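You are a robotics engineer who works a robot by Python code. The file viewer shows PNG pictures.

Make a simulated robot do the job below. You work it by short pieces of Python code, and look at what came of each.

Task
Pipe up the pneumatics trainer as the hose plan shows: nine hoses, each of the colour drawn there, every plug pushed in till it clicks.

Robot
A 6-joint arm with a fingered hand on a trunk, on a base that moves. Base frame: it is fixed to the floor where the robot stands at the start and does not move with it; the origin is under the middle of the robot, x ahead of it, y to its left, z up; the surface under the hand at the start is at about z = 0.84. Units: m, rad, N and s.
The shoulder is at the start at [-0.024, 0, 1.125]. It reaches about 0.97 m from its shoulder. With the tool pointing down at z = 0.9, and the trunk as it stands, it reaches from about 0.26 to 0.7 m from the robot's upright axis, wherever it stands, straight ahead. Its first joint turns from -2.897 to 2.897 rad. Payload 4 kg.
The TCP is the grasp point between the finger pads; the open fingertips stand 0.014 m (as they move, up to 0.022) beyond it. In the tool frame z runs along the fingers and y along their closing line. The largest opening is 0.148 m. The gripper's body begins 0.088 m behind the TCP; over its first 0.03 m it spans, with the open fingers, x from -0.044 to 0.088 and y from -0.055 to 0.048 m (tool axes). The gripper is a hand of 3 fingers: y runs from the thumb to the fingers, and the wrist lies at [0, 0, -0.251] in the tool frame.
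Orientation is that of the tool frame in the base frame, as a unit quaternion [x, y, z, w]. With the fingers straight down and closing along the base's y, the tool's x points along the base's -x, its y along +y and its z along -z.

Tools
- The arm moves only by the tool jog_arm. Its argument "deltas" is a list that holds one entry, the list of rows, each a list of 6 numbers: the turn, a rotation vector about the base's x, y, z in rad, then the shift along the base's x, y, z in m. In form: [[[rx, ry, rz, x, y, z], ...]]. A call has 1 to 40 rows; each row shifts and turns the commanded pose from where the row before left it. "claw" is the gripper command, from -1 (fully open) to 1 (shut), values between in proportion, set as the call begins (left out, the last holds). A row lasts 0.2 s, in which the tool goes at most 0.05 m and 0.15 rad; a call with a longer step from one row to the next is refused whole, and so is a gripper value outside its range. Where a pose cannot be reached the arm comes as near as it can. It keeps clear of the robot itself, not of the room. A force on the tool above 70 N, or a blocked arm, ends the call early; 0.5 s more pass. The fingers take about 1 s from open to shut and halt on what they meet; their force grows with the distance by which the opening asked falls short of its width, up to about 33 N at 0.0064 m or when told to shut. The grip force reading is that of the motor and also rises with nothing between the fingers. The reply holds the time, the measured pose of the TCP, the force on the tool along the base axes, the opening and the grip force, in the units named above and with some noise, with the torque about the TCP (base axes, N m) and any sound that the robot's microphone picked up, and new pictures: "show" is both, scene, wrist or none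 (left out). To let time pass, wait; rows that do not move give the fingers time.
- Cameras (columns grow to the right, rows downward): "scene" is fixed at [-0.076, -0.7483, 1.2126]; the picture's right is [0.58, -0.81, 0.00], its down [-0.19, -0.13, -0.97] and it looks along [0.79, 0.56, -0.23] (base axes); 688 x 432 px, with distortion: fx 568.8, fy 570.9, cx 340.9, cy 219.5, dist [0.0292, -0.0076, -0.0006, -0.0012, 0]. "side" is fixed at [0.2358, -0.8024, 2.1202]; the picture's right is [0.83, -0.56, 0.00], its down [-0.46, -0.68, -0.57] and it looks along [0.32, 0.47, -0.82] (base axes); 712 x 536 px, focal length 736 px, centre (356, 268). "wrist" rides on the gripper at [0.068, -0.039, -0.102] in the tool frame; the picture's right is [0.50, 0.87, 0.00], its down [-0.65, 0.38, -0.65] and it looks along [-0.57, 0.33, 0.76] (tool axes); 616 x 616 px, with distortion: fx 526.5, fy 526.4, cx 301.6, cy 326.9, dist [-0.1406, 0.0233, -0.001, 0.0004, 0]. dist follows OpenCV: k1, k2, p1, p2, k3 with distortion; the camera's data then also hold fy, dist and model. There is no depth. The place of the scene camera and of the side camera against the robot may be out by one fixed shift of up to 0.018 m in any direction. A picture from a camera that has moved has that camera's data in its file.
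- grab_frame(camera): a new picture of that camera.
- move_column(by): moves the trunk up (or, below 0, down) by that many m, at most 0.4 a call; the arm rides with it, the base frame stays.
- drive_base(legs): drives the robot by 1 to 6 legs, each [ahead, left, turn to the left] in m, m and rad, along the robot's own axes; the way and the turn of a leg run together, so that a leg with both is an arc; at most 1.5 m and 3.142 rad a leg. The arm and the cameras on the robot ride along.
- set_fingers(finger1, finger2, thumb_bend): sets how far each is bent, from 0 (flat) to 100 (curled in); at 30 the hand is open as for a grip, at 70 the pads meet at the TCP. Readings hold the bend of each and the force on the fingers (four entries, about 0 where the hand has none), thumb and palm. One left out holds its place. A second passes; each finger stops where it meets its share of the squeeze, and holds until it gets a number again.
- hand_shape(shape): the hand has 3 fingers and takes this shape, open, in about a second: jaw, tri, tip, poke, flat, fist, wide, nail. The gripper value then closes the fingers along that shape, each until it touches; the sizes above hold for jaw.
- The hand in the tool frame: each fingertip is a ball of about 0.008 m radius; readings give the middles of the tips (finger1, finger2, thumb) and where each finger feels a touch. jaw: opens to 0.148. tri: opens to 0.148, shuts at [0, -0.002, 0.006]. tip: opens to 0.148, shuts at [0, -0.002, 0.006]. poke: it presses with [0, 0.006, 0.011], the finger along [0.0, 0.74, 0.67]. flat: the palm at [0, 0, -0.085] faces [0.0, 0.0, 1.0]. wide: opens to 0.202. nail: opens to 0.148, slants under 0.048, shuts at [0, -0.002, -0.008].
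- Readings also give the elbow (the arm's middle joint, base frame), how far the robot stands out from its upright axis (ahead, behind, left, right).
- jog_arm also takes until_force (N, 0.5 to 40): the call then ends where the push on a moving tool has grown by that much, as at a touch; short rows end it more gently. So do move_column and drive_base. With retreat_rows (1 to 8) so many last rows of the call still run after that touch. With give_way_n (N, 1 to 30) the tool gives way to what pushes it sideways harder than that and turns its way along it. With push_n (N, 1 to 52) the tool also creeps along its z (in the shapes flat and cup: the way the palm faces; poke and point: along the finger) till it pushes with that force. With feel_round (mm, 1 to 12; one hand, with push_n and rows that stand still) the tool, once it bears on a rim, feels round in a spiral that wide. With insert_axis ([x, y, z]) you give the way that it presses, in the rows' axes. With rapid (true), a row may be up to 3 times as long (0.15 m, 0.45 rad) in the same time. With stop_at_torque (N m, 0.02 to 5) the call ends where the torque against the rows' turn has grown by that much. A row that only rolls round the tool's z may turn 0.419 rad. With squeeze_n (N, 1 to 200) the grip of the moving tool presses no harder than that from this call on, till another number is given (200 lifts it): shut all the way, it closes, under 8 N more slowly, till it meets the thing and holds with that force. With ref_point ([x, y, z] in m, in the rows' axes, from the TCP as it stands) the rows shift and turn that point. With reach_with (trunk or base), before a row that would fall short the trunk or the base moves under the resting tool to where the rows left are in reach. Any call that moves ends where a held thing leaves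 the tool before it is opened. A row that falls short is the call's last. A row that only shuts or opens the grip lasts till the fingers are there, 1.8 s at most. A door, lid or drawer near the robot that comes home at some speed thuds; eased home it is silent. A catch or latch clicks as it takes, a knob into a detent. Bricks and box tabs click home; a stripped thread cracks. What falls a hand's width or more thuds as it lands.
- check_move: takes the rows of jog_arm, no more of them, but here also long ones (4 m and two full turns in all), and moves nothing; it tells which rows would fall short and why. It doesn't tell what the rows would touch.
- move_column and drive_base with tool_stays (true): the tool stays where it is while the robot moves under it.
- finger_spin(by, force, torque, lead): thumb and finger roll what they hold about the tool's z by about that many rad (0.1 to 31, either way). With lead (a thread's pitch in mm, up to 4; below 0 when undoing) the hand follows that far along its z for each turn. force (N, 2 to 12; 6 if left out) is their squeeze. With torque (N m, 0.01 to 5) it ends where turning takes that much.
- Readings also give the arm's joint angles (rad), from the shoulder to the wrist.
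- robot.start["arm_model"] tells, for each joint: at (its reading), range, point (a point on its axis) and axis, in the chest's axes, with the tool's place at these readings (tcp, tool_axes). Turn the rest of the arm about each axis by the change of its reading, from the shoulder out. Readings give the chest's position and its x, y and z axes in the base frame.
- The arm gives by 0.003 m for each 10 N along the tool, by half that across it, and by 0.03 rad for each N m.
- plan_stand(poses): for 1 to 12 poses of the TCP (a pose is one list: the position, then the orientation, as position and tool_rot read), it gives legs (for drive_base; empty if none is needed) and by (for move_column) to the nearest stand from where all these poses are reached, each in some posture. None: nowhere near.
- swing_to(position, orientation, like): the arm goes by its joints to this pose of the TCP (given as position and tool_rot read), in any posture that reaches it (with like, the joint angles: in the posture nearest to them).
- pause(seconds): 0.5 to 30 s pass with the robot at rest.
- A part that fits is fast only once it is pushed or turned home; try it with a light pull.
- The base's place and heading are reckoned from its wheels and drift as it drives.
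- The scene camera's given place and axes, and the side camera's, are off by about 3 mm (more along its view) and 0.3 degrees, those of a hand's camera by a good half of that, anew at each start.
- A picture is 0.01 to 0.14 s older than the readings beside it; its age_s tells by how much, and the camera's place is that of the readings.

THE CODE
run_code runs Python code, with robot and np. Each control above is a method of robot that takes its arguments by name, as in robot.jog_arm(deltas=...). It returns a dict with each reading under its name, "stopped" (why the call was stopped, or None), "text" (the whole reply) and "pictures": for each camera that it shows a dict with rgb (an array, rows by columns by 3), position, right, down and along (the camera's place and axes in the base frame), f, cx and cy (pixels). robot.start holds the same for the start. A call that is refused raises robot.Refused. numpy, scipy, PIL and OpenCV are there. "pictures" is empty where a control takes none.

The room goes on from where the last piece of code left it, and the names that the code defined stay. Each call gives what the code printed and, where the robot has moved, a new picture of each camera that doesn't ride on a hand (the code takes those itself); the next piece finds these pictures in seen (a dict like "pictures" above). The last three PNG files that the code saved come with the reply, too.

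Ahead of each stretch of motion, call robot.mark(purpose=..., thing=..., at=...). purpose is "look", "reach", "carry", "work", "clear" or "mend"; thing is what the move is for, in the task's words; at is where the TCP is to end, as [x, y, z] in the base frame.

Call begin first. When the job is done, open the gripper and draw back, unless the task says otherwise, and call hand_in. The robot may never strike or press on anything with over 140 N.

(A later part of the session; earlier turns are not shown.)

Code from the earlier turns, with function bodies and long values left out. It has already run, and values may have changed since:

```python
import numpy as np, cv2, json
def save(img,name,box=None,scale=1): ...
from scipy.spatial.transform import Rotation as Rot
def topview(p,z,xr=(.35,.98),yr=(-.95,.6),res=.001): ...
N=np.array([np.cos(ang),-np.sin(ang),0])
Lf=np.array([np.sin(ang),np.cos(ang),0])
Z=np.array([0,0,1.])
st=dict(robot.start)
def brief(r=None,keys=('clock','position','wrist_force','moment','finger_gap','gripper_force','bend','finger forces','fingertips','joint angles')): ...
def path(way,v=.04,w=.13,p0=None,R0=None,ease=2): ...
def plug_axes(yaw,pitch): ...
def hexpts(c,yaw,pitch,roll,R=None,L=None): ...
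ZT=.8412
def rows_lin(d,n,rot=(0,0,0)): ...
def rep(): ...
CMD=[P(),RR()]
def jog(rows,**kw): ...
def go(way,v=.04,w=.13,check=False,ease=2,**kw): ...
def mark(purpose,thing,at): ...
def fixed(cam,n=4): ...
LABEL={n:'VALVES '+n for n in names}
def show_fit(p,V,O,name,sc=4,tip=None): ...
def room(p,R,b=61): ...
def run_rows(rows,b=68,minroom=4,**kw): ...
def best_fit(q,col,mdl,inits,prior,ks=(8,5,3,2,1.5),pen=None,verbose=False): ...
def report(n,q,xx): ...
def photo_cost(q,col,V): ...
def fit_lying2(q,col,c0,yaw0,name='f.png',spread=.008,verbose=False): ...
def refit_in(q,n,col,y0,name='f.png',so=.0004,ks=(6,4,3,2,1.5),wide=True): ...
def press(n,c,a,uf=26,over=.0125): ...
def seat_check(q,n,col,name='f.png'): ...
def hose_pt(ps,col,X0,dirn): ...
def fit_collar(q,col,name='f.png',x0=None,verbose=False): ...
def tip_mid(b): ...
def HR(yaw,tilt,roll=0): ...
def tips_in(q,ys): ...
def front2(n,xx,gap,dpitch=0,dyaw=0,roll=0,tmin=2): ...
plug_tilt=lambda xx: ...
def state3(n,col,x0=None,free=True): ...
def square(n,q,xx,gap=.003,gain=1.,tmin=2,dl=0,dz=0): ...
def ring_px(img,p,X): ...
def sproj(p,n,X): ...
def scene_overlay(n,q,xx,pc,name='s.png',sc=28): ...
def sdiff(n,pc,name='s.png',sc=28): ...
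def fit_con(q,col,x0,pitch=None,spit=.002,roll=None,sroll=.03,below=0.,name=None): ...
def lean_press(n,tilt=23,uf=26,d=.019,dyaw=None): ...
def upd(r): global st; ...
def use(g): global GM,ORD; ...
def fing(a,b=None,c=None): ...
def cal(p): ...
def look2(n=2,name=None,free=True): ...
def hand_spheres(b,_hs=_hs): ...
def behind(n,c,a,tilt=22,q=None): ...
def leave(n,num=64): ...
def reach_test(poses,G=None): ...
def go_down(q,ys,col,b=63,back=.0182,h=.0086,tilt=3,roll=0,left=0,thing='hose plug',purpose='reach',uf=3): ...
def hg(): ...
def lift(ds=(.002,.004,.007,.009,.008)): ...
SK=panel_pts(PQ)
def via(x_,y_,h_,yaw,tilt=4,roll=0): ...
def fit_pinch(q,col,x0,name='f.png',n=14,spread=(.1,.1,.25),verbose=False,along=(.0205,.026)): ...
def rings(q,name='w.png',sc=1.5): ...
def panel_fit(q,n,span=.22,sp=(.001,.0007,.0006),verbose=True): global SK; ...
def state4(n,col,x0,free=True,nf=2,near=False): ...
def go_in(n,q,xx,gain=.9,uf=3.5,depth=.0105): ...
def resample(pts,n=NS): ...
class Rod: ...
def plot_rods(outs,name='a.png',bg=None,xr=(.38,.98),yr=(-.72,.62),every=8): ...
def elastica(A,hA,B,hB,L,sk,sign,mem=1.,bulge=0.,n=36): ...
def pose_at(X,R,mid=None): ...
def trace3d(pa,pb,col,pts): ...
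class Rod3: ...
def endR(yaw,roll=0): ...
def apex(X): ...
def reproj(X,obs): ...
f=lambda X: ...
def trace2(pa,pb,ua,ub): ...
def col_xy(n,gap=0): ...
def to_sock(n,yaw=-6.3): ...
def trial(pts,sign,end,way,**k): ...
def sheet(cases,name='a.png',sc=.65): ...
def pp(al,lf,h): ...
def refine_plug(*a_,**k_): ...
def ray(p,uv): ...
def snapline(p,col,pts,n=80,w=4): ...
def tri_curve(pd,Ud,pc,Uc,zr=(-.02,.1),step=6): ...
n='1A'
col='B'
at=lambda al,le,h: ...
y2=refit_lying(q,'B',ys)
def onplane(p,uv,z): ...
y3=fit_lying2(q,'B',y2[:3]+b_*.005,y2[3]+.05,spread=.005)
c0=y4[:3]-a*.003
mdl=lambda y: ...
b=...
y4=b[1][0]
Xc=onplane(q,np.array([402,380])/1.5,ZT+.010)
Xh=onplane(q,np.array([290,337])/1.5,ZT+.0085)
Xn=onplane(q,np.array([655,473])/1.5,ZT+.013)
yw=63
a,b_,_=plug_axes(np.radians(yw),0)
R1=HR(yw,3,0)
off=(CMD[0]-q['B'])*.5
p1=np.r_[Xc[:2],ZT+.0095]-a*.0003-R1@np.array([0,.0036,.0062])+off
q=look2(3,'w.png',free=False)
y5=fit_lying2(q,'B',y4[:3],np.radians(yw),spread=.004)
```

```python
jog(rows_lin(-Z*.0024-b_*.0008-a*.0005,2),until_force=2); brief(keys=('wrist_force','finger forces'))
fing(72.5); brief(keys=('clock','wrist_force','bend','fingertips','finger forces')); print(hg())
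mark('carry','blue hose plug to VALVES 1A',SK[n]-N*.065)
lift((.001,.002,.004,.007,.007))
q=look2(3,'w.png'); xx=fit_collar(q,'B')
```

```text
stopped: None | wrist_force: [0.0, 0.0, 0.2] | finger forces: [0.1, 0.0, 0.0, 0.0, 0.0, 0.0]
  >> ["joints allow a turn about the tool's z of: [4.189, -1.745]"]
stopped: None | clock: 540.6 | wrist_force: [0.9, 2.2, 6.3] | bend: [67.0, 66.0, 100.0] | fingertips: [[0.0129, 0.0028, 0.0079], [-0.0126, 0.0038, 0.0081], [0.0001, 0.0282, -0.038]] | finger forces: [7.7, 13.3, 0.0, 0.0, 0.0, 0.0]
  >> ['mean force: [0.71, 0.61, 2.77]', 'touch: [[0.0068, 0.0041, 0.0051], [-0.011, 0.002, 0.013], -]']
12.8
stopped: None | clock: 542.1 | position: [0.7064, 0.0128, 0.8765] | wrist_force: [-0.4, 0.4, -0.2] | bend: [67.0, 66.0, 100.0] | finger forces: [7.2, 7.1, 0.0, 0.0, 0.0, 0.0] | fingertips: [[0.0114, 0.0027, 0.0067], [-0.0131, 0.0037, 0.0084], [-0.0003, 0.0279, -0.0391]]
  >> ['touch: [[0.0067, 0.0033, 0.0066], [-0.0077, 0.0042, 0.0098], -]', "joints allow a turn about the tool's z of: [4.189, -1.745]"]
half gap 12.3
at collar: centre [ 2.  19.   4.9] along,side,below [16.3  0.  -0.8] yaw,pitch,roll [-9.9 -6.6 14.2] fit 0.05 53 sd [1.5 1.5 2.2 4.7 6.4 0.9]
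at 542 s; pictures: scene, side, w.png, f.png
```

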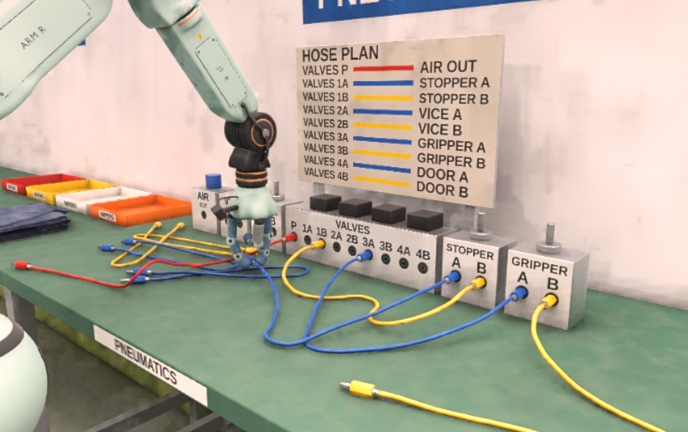

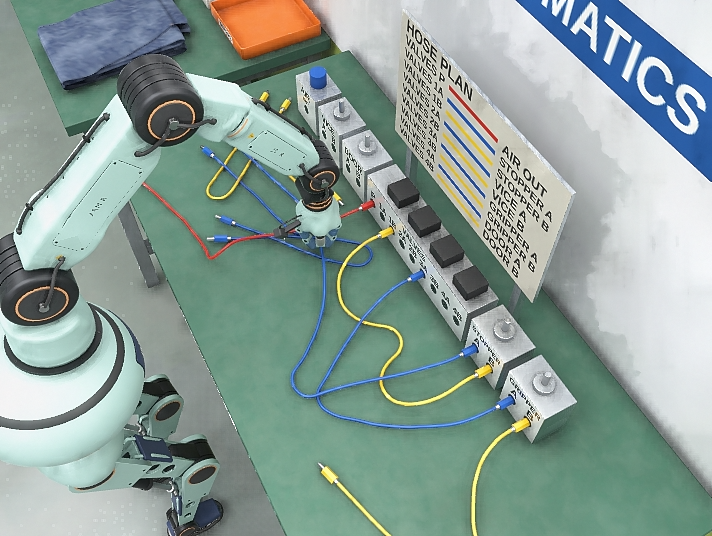

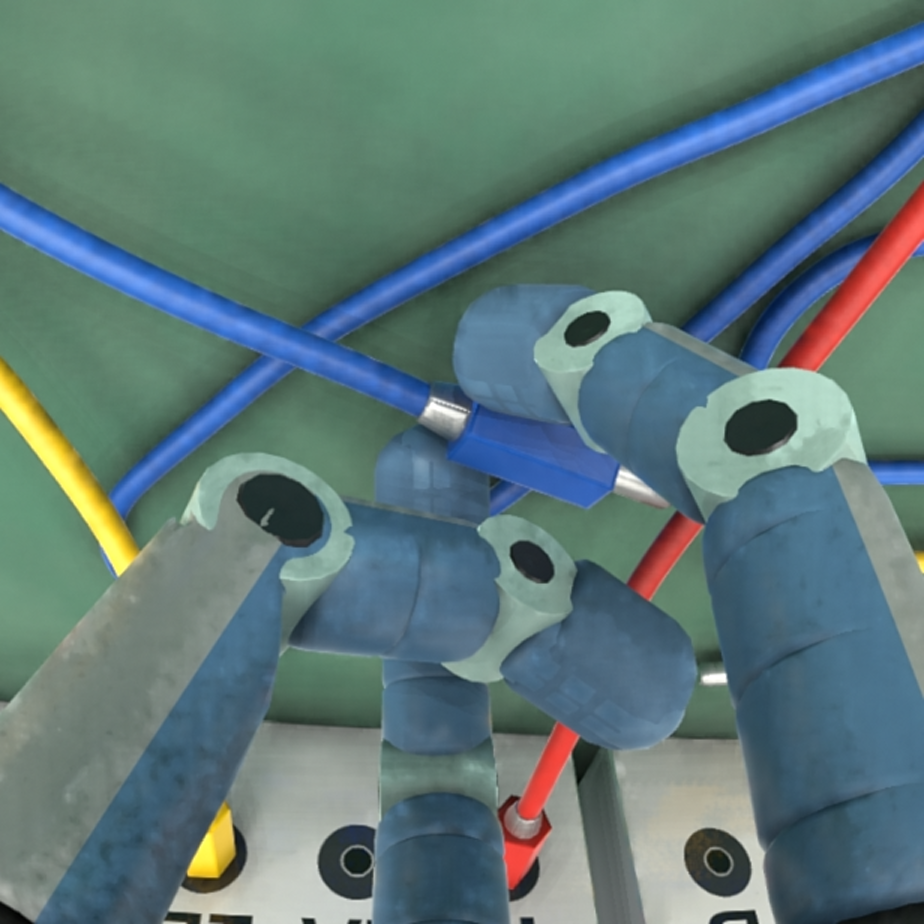

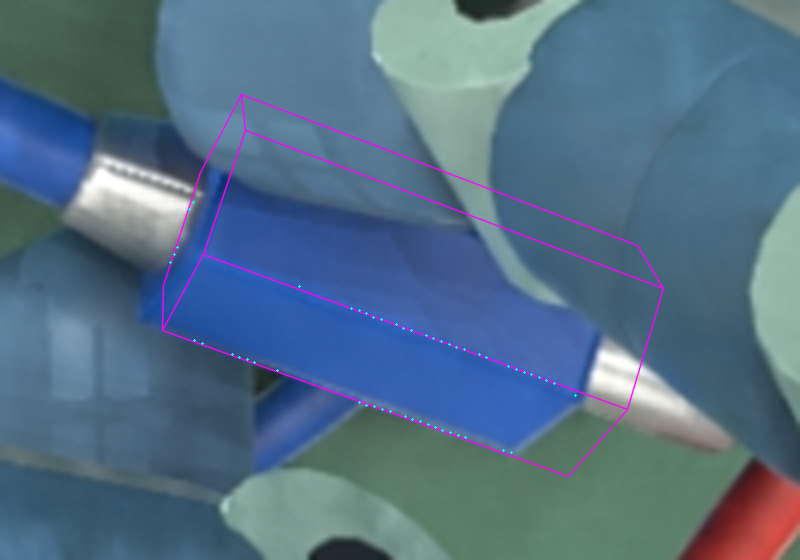

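```python
def fit_body(q,col,x0,name='f.png',along=(.011,.018),spread=(.1,.1,.25),n=16,verbose=False):
    Rt,T=q['Rt'],q['T']; ft=np.array(q['st']['fingertips']); mid=(ft[0]+ft[1])/2; rng=np.random.default_rng(0)
    mdl=lambda y: T+hexpts(y[:3],np.pi/2+y[3],y[4],y[5])@Rt.T; cand=[]
    for i in range(900):
        an=x0[3:]+rng.normal(0,1,3)*spread; ax=plug_axes(np.pi/2+an[0],an[1])
        y0=np.r_[mid+rng.uniform(*along)*ax[0]+rng.normal(0,.001)*ax[1]+rng.normal(0,.0018)*ax[2],an]
        c_,n_=photo_cost(q,col,mdl(y0)); cand.append((c_-n_*2,y0))
    cand.sort(key=lambda t:t[0]); inits=[t[1] for t in cand[:n]]+[np.array(x0)]
    def pv(y):
        ax=plug_axes(np.pi/2+y[3],y[4]); d=y[:3]-mid; return np.array([d@ax[1]/.001,(d@ax[2])/.0025])
    b=best_fit(q,col,mdl,inits,lambda y:np.tile(pv(y)*.4/3,9),ks=(5,3,2,1.5),pen=lambda y:2*(pv(y)**2).sum(),verbose=verbose)
    if b is None: print('no plug in hand'); return None
    y,O,md,sd=b[1]; y[5]=(y[5]+np.pi/6)%(np.pi/3)-np.pi/6; ax=plug_axes(np.pi/2+y[3],y[4]); d=y[:3]-mid
    print('   body fit: along,left,up',(np.array([d@ax[0],-d@ax[1],-d@ax[2]])*1e3).round(1),'yaw,pitch,roll',np.degrees(y[3:]).round(1),'fit',round(md,2),len(O),'cost',b[2],'sd',(sd*[1e3,1e3,1e3,57,57,57]).round(1))
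    show_fit(q,mdl(y),O,name); return y
xx=fit_body(q,'B',np.r_[0,.017,.007,0,0,.2],verbose=True)
```

```text
61.2 2266 83 [-0.5 18.1  8. ] [-3.   2.9 12.6]
53.6 2258 71 [-0.7 18.3  8.3] [-2.9  2.8 12.2]
53.5 2262 74 [-0.6 18.2  8.2] [-3.   2.9 12.4]
52.7 2262 71 [-0.6 18.3  8.2] [-3.1  2.9 12.5]
52.2 2259 70 [-0.3 17.8  7.7] [-3.5  1.9 12.7]
49.7 2232 67 [ 0.3 17.3  6.9] [-4.5  0.5 13.2]
46.3 2265 65 [-0.6 18.2  8.1] [-2.5  3.1 12.2]
35.7 2053 45 [ 0.8 16.3  5.3] [-4.   1.4 45.4]
   body fit: along,left,up [14.9 -0.4  0.3] yaw,pitch,roll [-3.   2.9 12.6] fit 0.11 83 cost 2266 sd [0.5 0.4 0.7 0.5 0.7 0.5]
at 542 s; pictures: f.png
```

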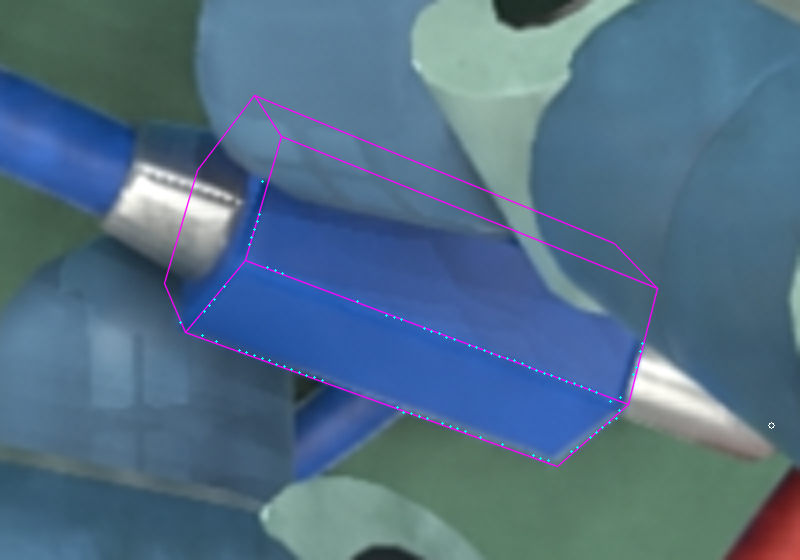

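```python
pf,Rf=front2(n,xx,.013)
way=[via(.712,.006,.036,38,3),via(.745,.002,.045,8,3),(pf,Rf)]
mark('carry','blue hose plug to VALVES 1A',pf)
r=run_rows(path(way,.018,.1,p0=CMD[0],R0=CMD[1]),b=67)
q=look2(2); panel_fit(q,n); xx=fit_body(q,col,xx,spread=(.12,.1,.15),along=(.012,.022)); report(n,q,xx); rings(q)
```

```text
15 rows, least room 28.8 every row is in reach
stopped: None | clock: 545.3 | wrist_force: [0.1, -0.5, -0.5] | bend: [67.0, 65.0, 100.0] | finger forces: [7.3, 7.3, 0.1, 0.1, 0.0, 0.0] | fingertips: [[0.0114, 0.0027, 0.0067], [-0.0138, 0.0049, 0.0088], [-0.0003, 0.0279, -0.0391]] | joint angles: [0.094, 0.723, 0.0, 1.435, 0.021, 0.806, 0.009]
  >> ['touch: [[0.0062, 0.0025, 0.0061], [-0.0081, 0.0037, 0.0101], -]', "joints allow a turn about the tool's z of: [2.967, -2.967]"]
   ring arcs {'P': 16, '1A': 15, '2A': 3, '3A': 16} shift [-2.2 -0.2 -0.8]
   body fit: along,left,up [14.8 -1.  -0.5] yaw,pitch,roll [-6.8  1.9 19.9] fit 0.08 112 cost 1769 sd [0.3 0.3 0.4 0.3 0.5 0.3]
tip rel 1A [-12.8   2.9  -0.2] meets face at [ 4.4 -0.1] dir left,up deg [6.8 0.6] room 28.4
   grip along,below 14.8 1.1
at 545 s; pictures: scene, side, f.png, w.png
```

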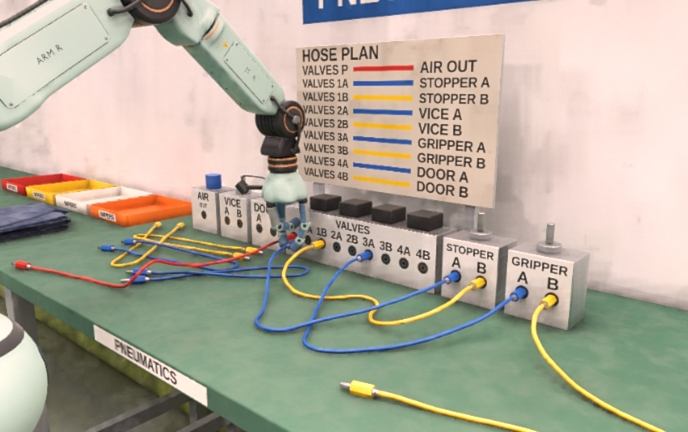

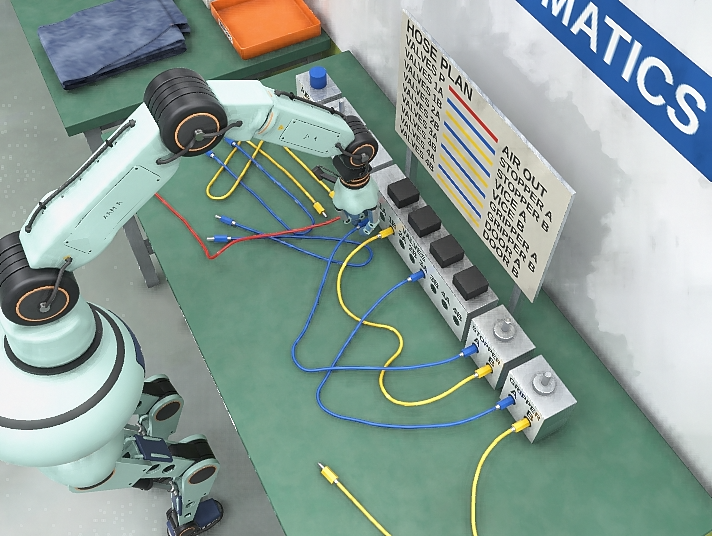

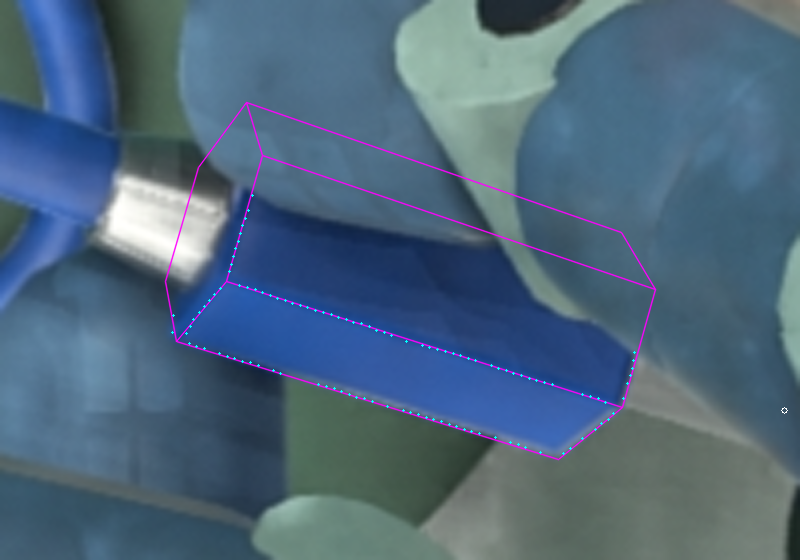

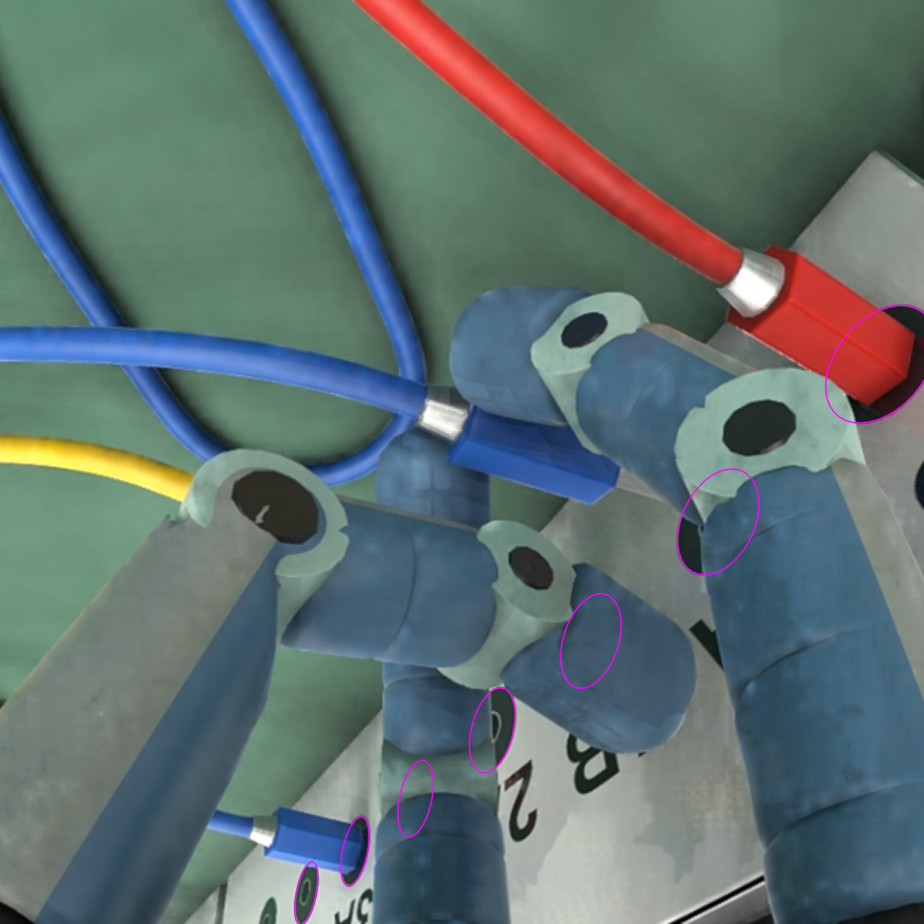

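```python
p_,R_=square(n,q,xx,gap=.004,gain=.9); mark('carry','blue hose plug to VALVES 1A',p_)
go([(p_,R_)],v=.006,w=.05,ease=1,until_force=3); brief(keys=('clock','wrist_force','fingertips'))
q=look2(2); panel_fit(q,n); xx=fit_body(q,col,xx,spread=(.04,.04,.08),n=6,along=(.013,.017)); report(n,q,xx); rings(q)
```

```text
stopped: None | clock: 546.5 | wrist_force: [-0.5, 0.3, -0.4] | fingertips: [[0.0114, 0.0027, 0.0067], [-0.0138, 0.0049, 0.0088], [-0.0003, 0.0279, -0.0391]]
  >> ['touch: [[0.0057, 0.0034, 0.0061], [-0.0074, 0.0036, 0.01], -]', "joints allow a turn about the tool's z of: [2.793, -3.142]"]
   ring arcs {'P': 30, '1A': 22, '2A': 1} shift [-2.6 -0.4  0.1]
   body fit: along,left,up [14.2 -0.1  0.9] yaw,pitch,roll [-7.4  2.9 20.7] fit 0.07 93 cost 1763 sd [0.4 0.3 0.6 0.4 0.5 0.4]
tip rel 1A [-4.9  1.5  0.4] meets face at [1.6 0.3] dir left,up deg [ 1.2 -0.6] room 20.4
   grip along,below 14.2 0.9
at 546 s; pictures: scene, side, f.png, w.png
```

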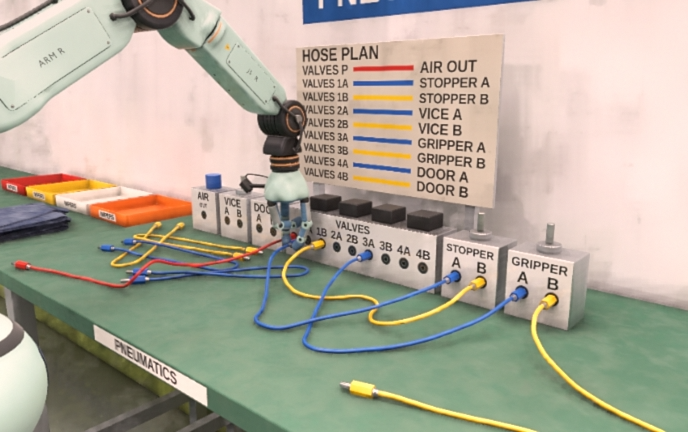

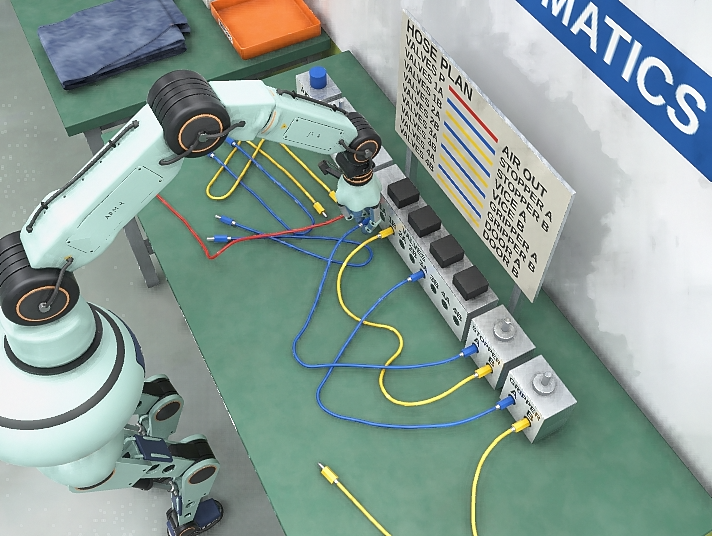

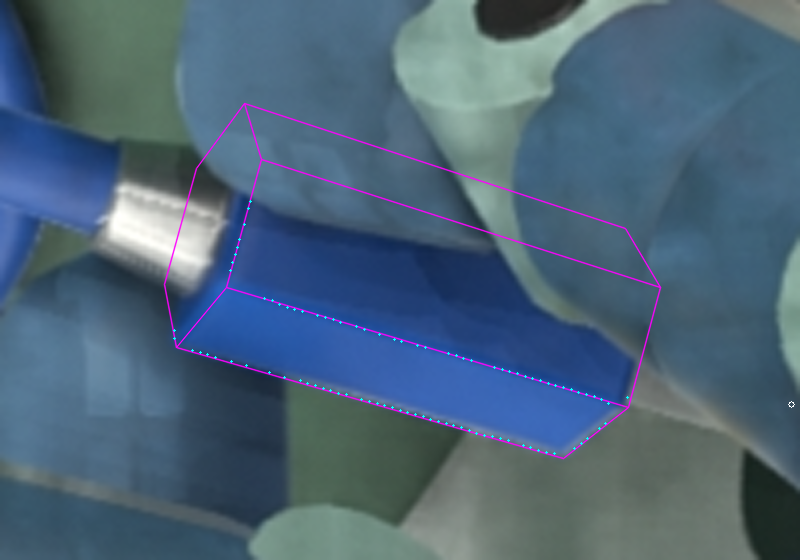

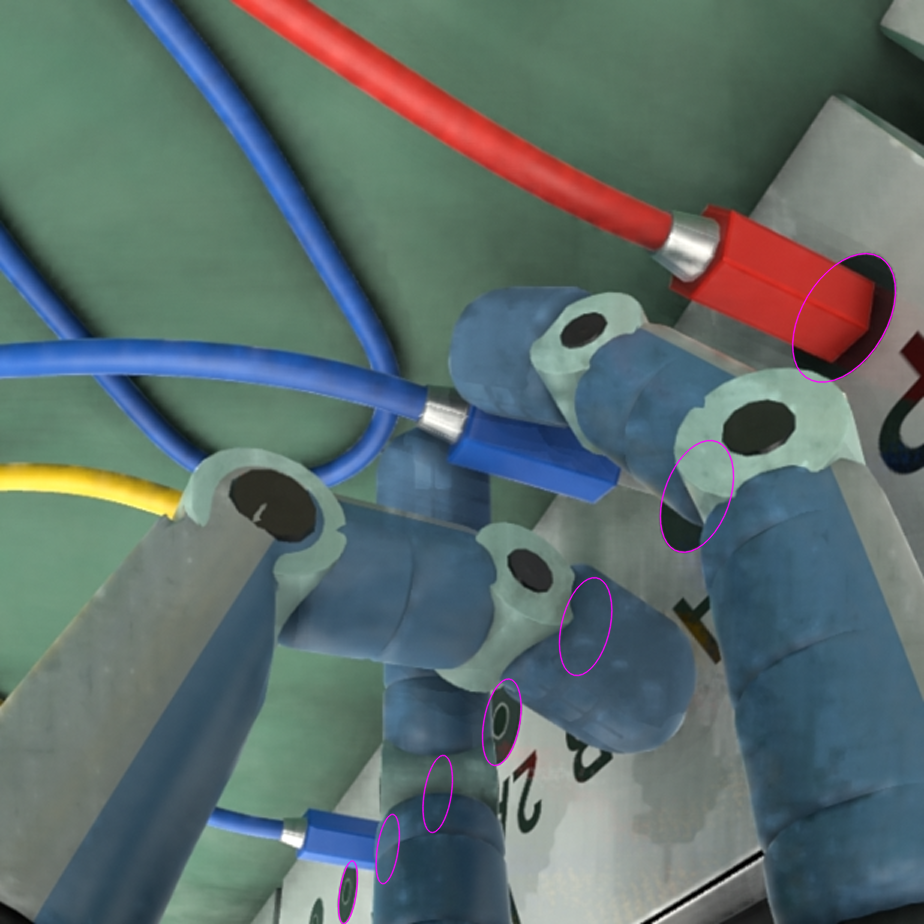

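```python
dep=go_in(n,q,xx,gain=.75,depth=.009)
q=look2(2,free=False); panel_fit(q,n); xx=fit_body(q,col,xx,spread=(.04,.04,.08),n=6,along=(.012,.017)); report(n,q,xx)
```

```text
stopped: stopped in row 7: the force on the tool changed by as much as was asked; the commanded pose now lies on the row's line, as far along as the tool got | clock: 548.7 | wrist_force: [-1.1, -0.6, -0.2] | bend: [69.0, 65.0, 100.0] | finger forces: [7.4, 7.9, 0.0, 0.0, 0.0, 0.0] | fingertips: [[0.0112, 0.0008, 0.006], [-0.0152, 0.0029, 0.0084], [-0.0003, 0.0279, -0.0391]]
  >> ['touch: [[0.0053, 0.0024, 0.0059], [-0.0088, 0.002, 0.0088], -]', "joints allow a turn about the tool's z of: [2.793, -3.142]", "stopped in row 7: the force on the tool changed by as much as was asked; the commanded pose now lies on the row's line, as far along as the tool got"]
   tips rel [-38.7  -1.9   0.4] thumb [-14.5  -2.8  47.7] F(N,L,Z) [-1.  -0.7 -0.2]
   depth by travel 6.4
   ring arcs {'P': 40, '1A': 26, '1B': 3, '2A': 1, '3A': 8} shift [-2.2 -0.2 -0.2]
   body fit: along,left,up [14.7 -0.8 -0.2] yaw,pitch,roll [-7.1  3.4 22.8] fit 0.06 93 cost 1674 sd [0.3 0.3 0.5 0.4 0.5 0.3]
tip rel 1A [ 5.7 -1.3 -1.2] meets face at [-1.3 -1.1] dir left,up deg [ 0.8 -1.2] room 7.8
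   grip along,below 14.7 0.8
at 549 s; pictures: scene, side, f.png
```

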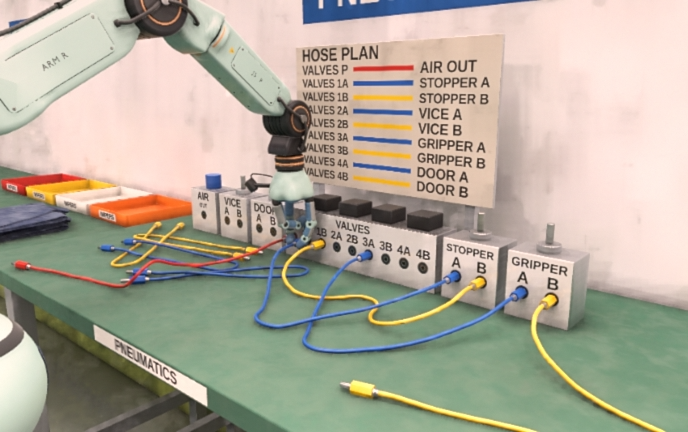

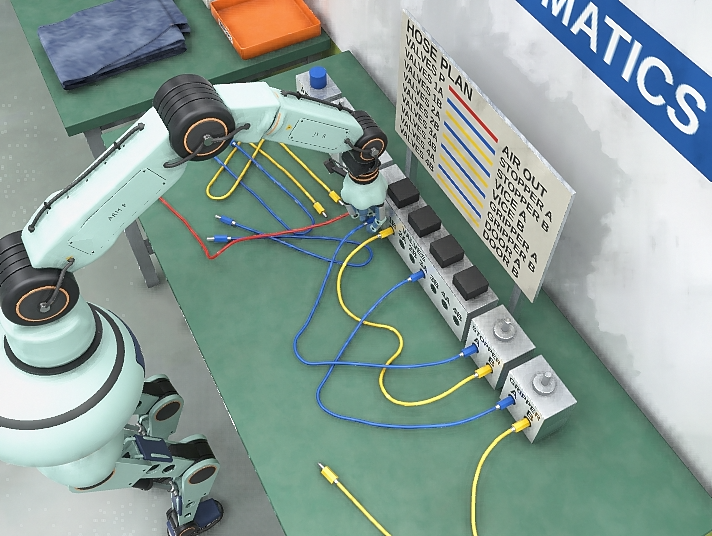

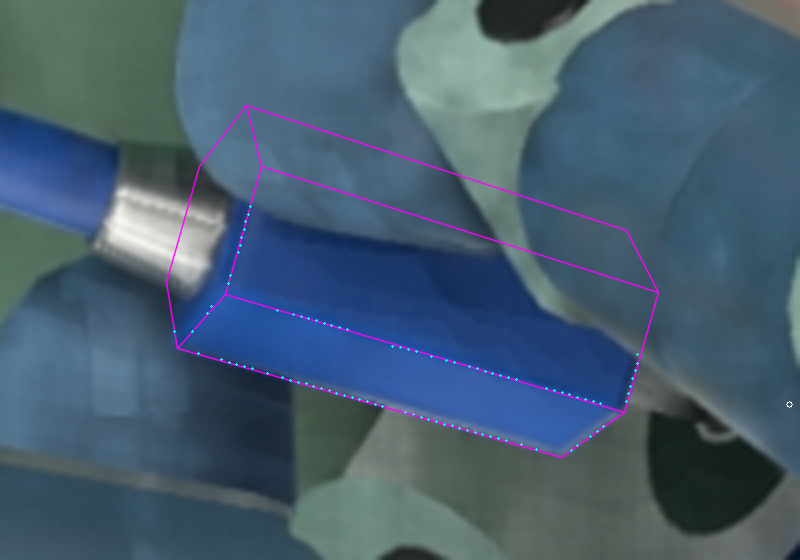

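```python
mid=np.array(st['fingertips'])[:2].mean(0); T0=CMD[0]+CMD[1]@mid; t0=np.arcsin(CMD[1][:,2]@N)
for tl in (19,23,26):
    R1=Rot.from_rotvec(-Lf*(np.radians(tl)-t0)).as_matrix()@CMD[1]; print(tl,[room(T0+N*d-R1@mid,R1,67) for d in (.010,.015,.019)])
ok=lean_press(n,tilt=25,d=.021,uf=24); print(ok)
q=look2(2,'w.png',free=False)
```

```text
19 [(np.float64(12.2), 3), (np.float64(7.2), 3), (np.float64(3.2), 3)]
23 [(np.float64(13.9), 3), (np.float64(8.9), 3), (np.float64(4.9), 3)]
26 [(np.float64(15.2), 3), (np.float64(10.2), 3), (np.float64(6.2), 3)]
stopped: None | clock: 551.6 | wrist_force: [-4.8, -0.8, -0.2] | bend: [70.0, 69.0, 100.0] | finger forces: [6.6, 6.7, 0.0, 0.1, 0.1, 0.0] | fingertips: [[0.0089, 0.0002, 0.0043], [-0.0114, 0.0019, 0.0067], [-0.0003, 0.0279, -0.0391]]
  >> ['touch: [[0.0054, 0.0011, 0.0071], [-0.0073, 0.0002, 0.0076], -]', "joints allow a turn about the tool's z of: [2.793, -3.142]"]
   tips rel [-21.3   0.2   1.6] thumb [-15.8  -1.7  53.3] F(N,L,Z) [-4.7 -1.3 -0.2]
False
at 552 s; pictures: scene, side, w.png
```

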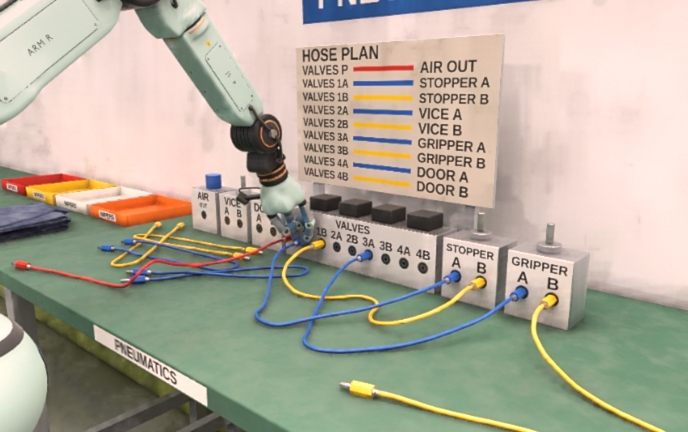

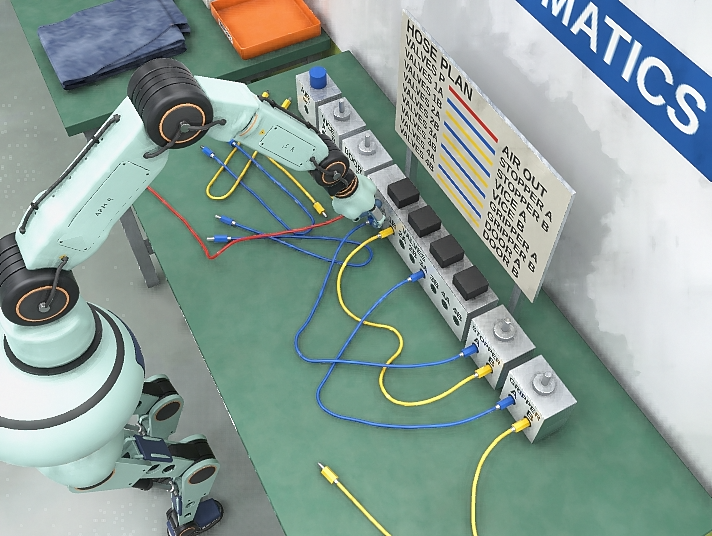

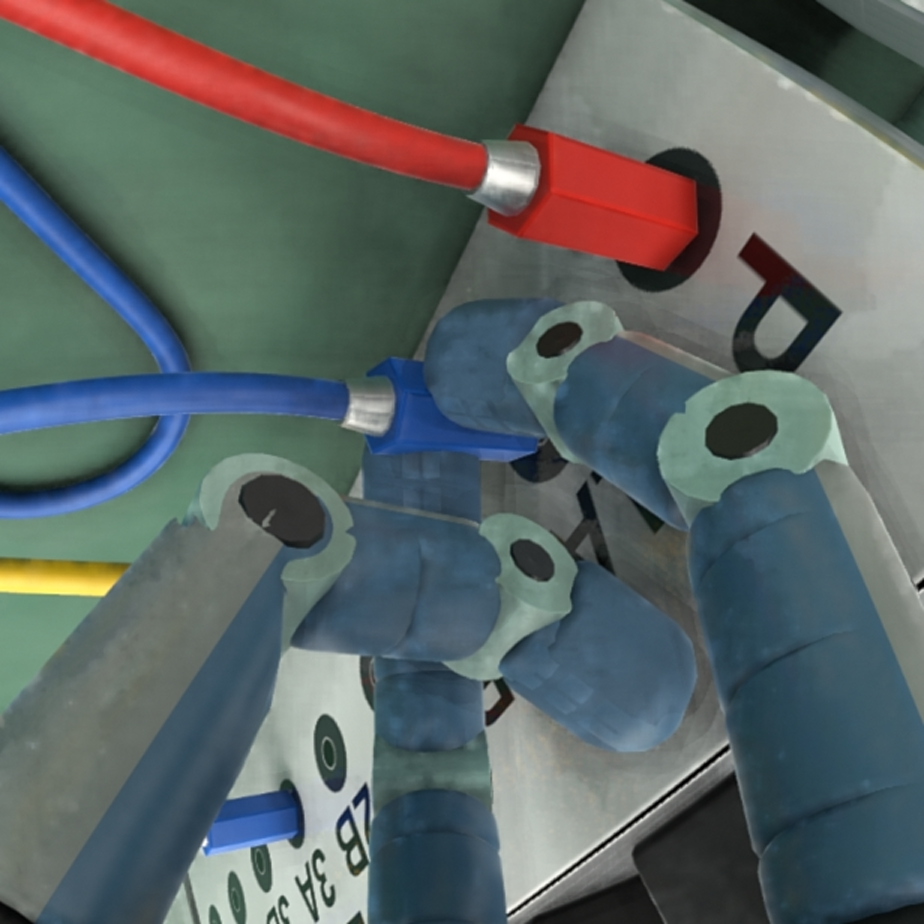

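```python
mark('work','plug into '+LABEL[n],CMD[0]-N*.02)
jog(rows_lin(-N*.003,1)); fing(64); brief(keys=('clock','wrist_force','bend','fingertips','finger forces')); rep()
q=look2(3,'w.png'); panel_fit(q,n); yi,c_,a_=refit_in(q,n,col,np.r_[.007,0,0,.3,0,0])
```

```text
stopped: None | clock: 553.0 | wrist_force: [0.5, -0.3, 0.4] | bend: [64.0, 63.0, 100.0] | fingertips: [[0.0181, 0.0091, 0.0051], [-0.0175, 0.0089, 0.0057], [-0.0003, 0.0279, -0.0391]] | finger forces: [0.0, 0.0, 0.0, 0.0, 0.0, 0.1]
  >> ['mean force: [-0.65, -0.42, 0.05]']
   tips rel [-15.    1.8   5.4] thumb [-16.9  -0.7  53.6] F(N,L,Z) [ 0.5 -0.2  0.4]
   ring arcs {'P': 30, '1A': 28, '3A': 14} shift [-2.2  0.3  0.7]
1A depth 11.1 left,up,roll [ -0.6   1.6 -24.5] off [0.1 0.4] fit 0.21 135
at 553 s; pictures: scene, side, w.png, f.png
```

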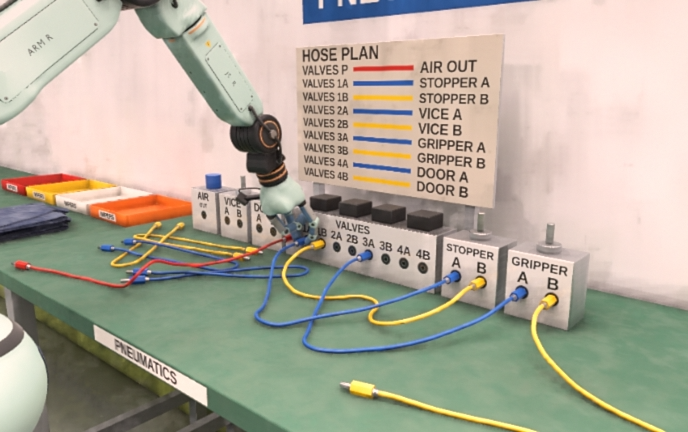

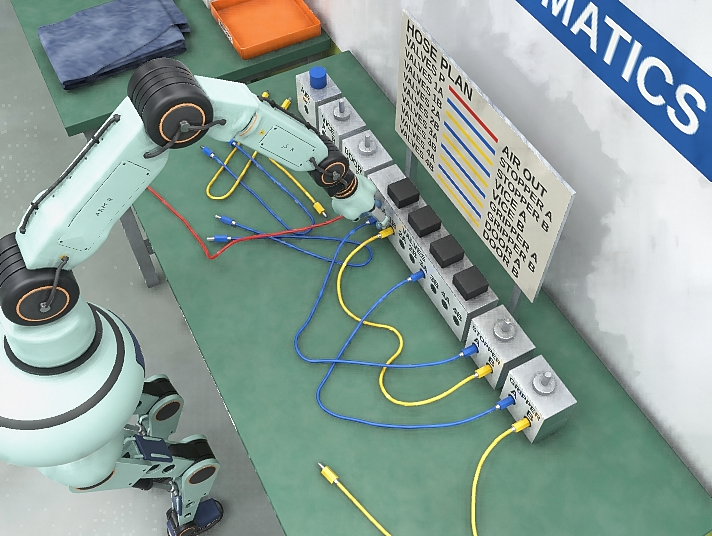

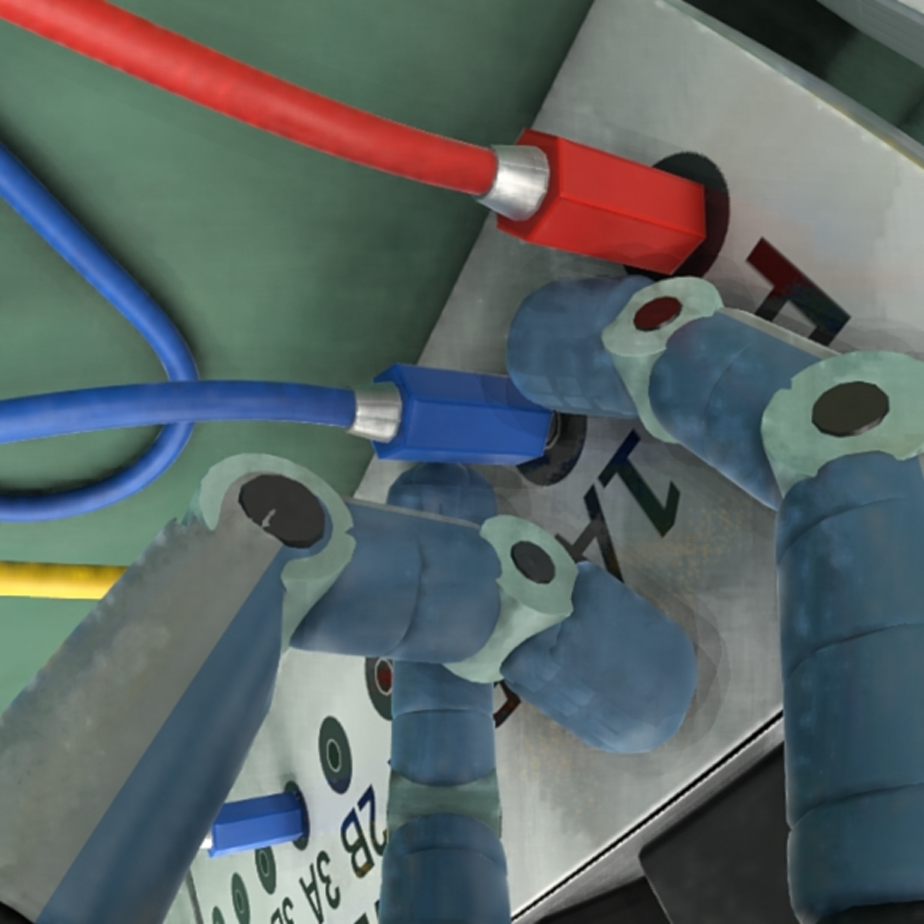

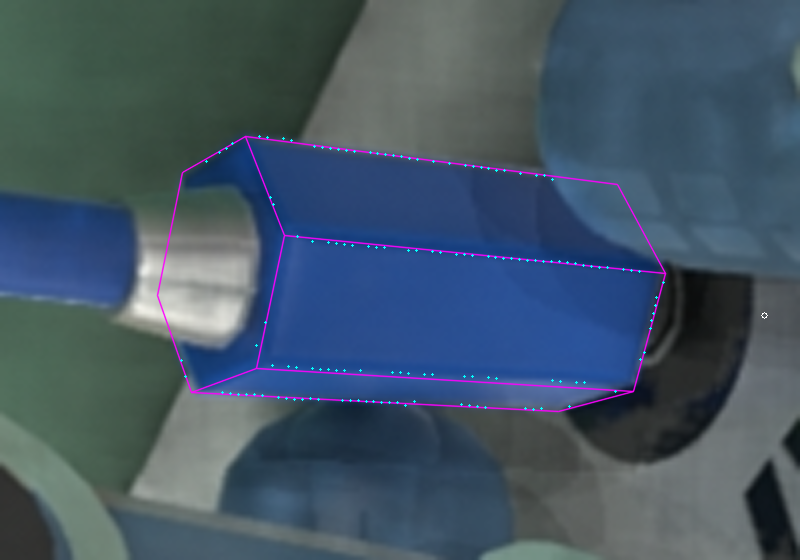

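```python
behind(n,c_,a_,tilt=22,q=q); brief(keys=('wrist_force','bend','finger forces','fingertips'))
ok=press(n,c_,a_); print(ok)
q=look2(2,'w.png',free=False)
```

```text
room [np.float64(26.3), np.float64(28.8)]
   tips rel [-42.    3.2   0.2] thumb [-35.8  -0.1  51.2] F(N,L,Z) [ 0.8 -3.1  1.6]
stopped: None | wrist_force: [0.4, -3.2, 1.6] | bend: [68.0, 70.0, 100.0] | finger forces: [0.0, 0.5, 0.0, 0.1, 0.0, 0.0] | fingertips: [[0.0113, 0.004, 0.0067], [-0.0053, 0.0031, 0.0056], [-0.0003, 0.0284, -0.0389]]
  >> ['mean force: [0.82, -1.88, 1.27]', 'touch: [-, [-0.0058, 0.0105, 0.0082], -]']
stopped: None | clock: 557.6 | wrist_force: [-20.5, 1.8, 2.9] | bend: [71.0, 71.0, 100.0] | finger forces: [11.2, 10.1, 0.2, 0.0, 0.1, 0.0] | fingertips: [[0.0086, 0.0002, 0.0043], [-0.0081, -0.0007, 0.005], [-0.0003, 0.0284, -0.0389]]
  >> ['touch: [[0.007, 0.0052, 0.0095], [-0.0073, 0.0058, 0.0081], -]', "joints allow a turn about the tool's z of: [2.967, -2.967]", 'heard: snap']
   tips rel [-36.1   0.2   0.5] thumb [-25.   -0.5  51.4] F(N,L,Z) [-20.6  -0.5   2.9]
True
at 558 s; pictures: scene, side, w.png
```

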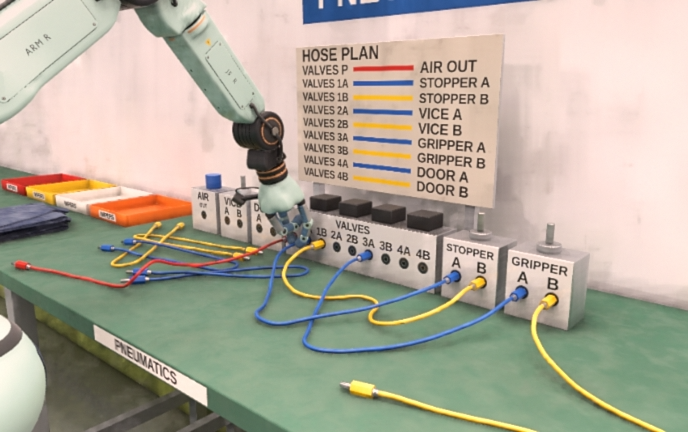

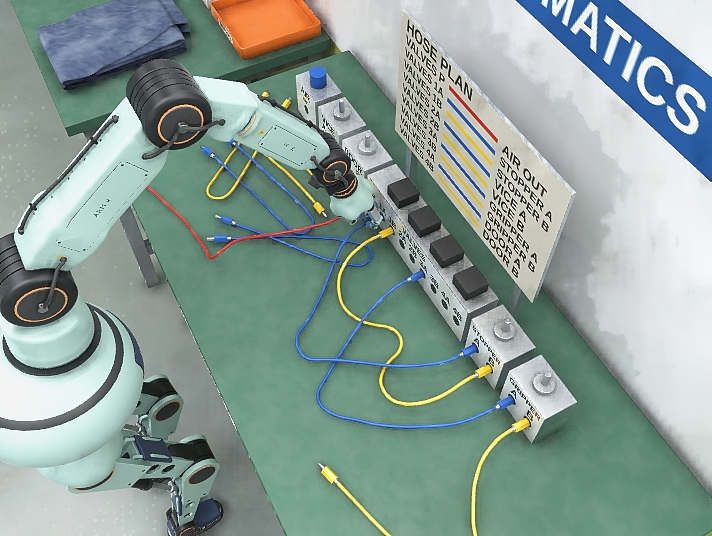

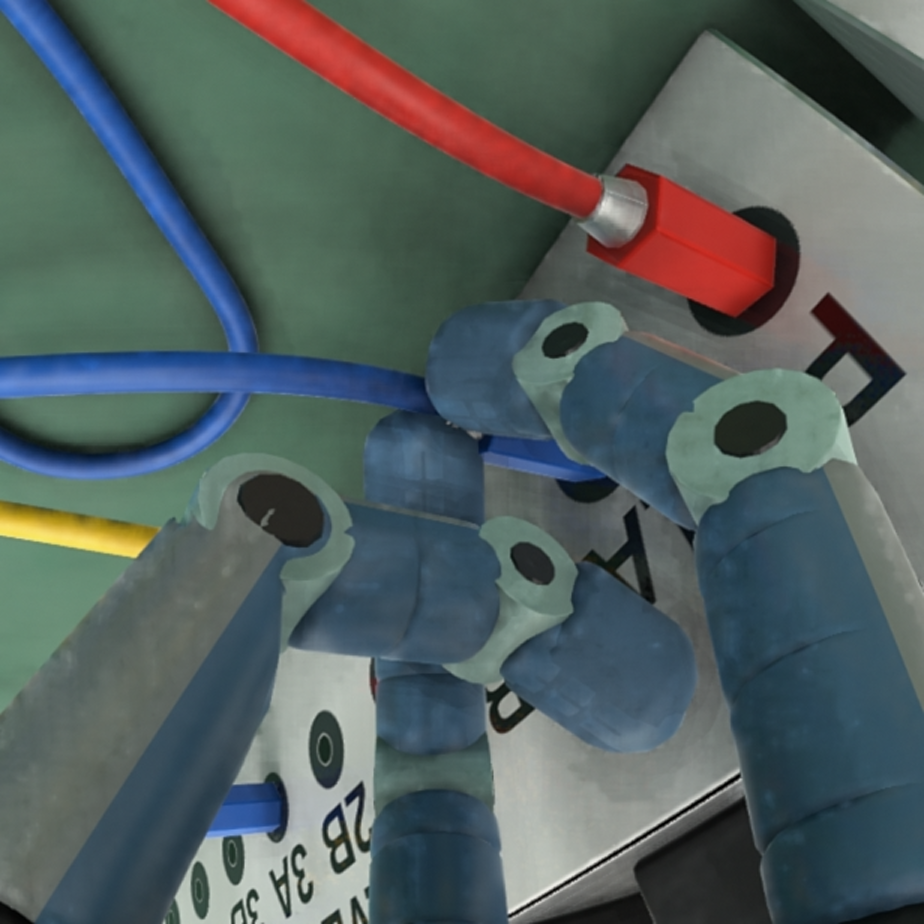

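```python
leave(n,63)
q=look2(3,'w.png'); panel_fit(q,n); seat_check(q,n,col)
pd=fixed('side',4); pc=fixed('scene',4)
save(topview(pd,ZT+.007,xr=(.33,.9),yr=(-.7,.0),res=.0007),'s.png')
for p_,u1,u2 in ((pd,(335.5,479),(319,464)),(pc,(375,392),(341,384))):
    A_,B_=onplane(p_,u1,ZT+.007),onplane(p_,u2,ZT+.007); print(A_,B_,np.degrees(np.arctan2(*(B_-A_)[1::-1])))
```

```text
stopped in row 3: the held thing left the tool; the commanded pose is now the measured one
   tips rel [-33.8  -0.8   3.4] thumb [-33.6  -1.4  51.8] F(N,L,Z) [-0.4  0.1  0.1]
   ring arcs {'P': 23, '1A': 24, '2B': 20, '3A': 18} shift [-2.5 -0.3  0.6]
1A ring pts 34 shift [-0.1  0. ] DEPTH 15.09 [ 0.7  1.5 35.6] [ 0.24 -0.06] fit 0.06 82
[ 0.4642 -0.4207  0.8482] [ 0.4549 -0.3817  0.8482] 103.4149681011447
[ 0.4622 -0.4241  0.8482] [ 0.4542 -0.3797  0.8482] 100.22725049271322
at 560 s; pictures: scene, side, w.png, f.png, s.png
```

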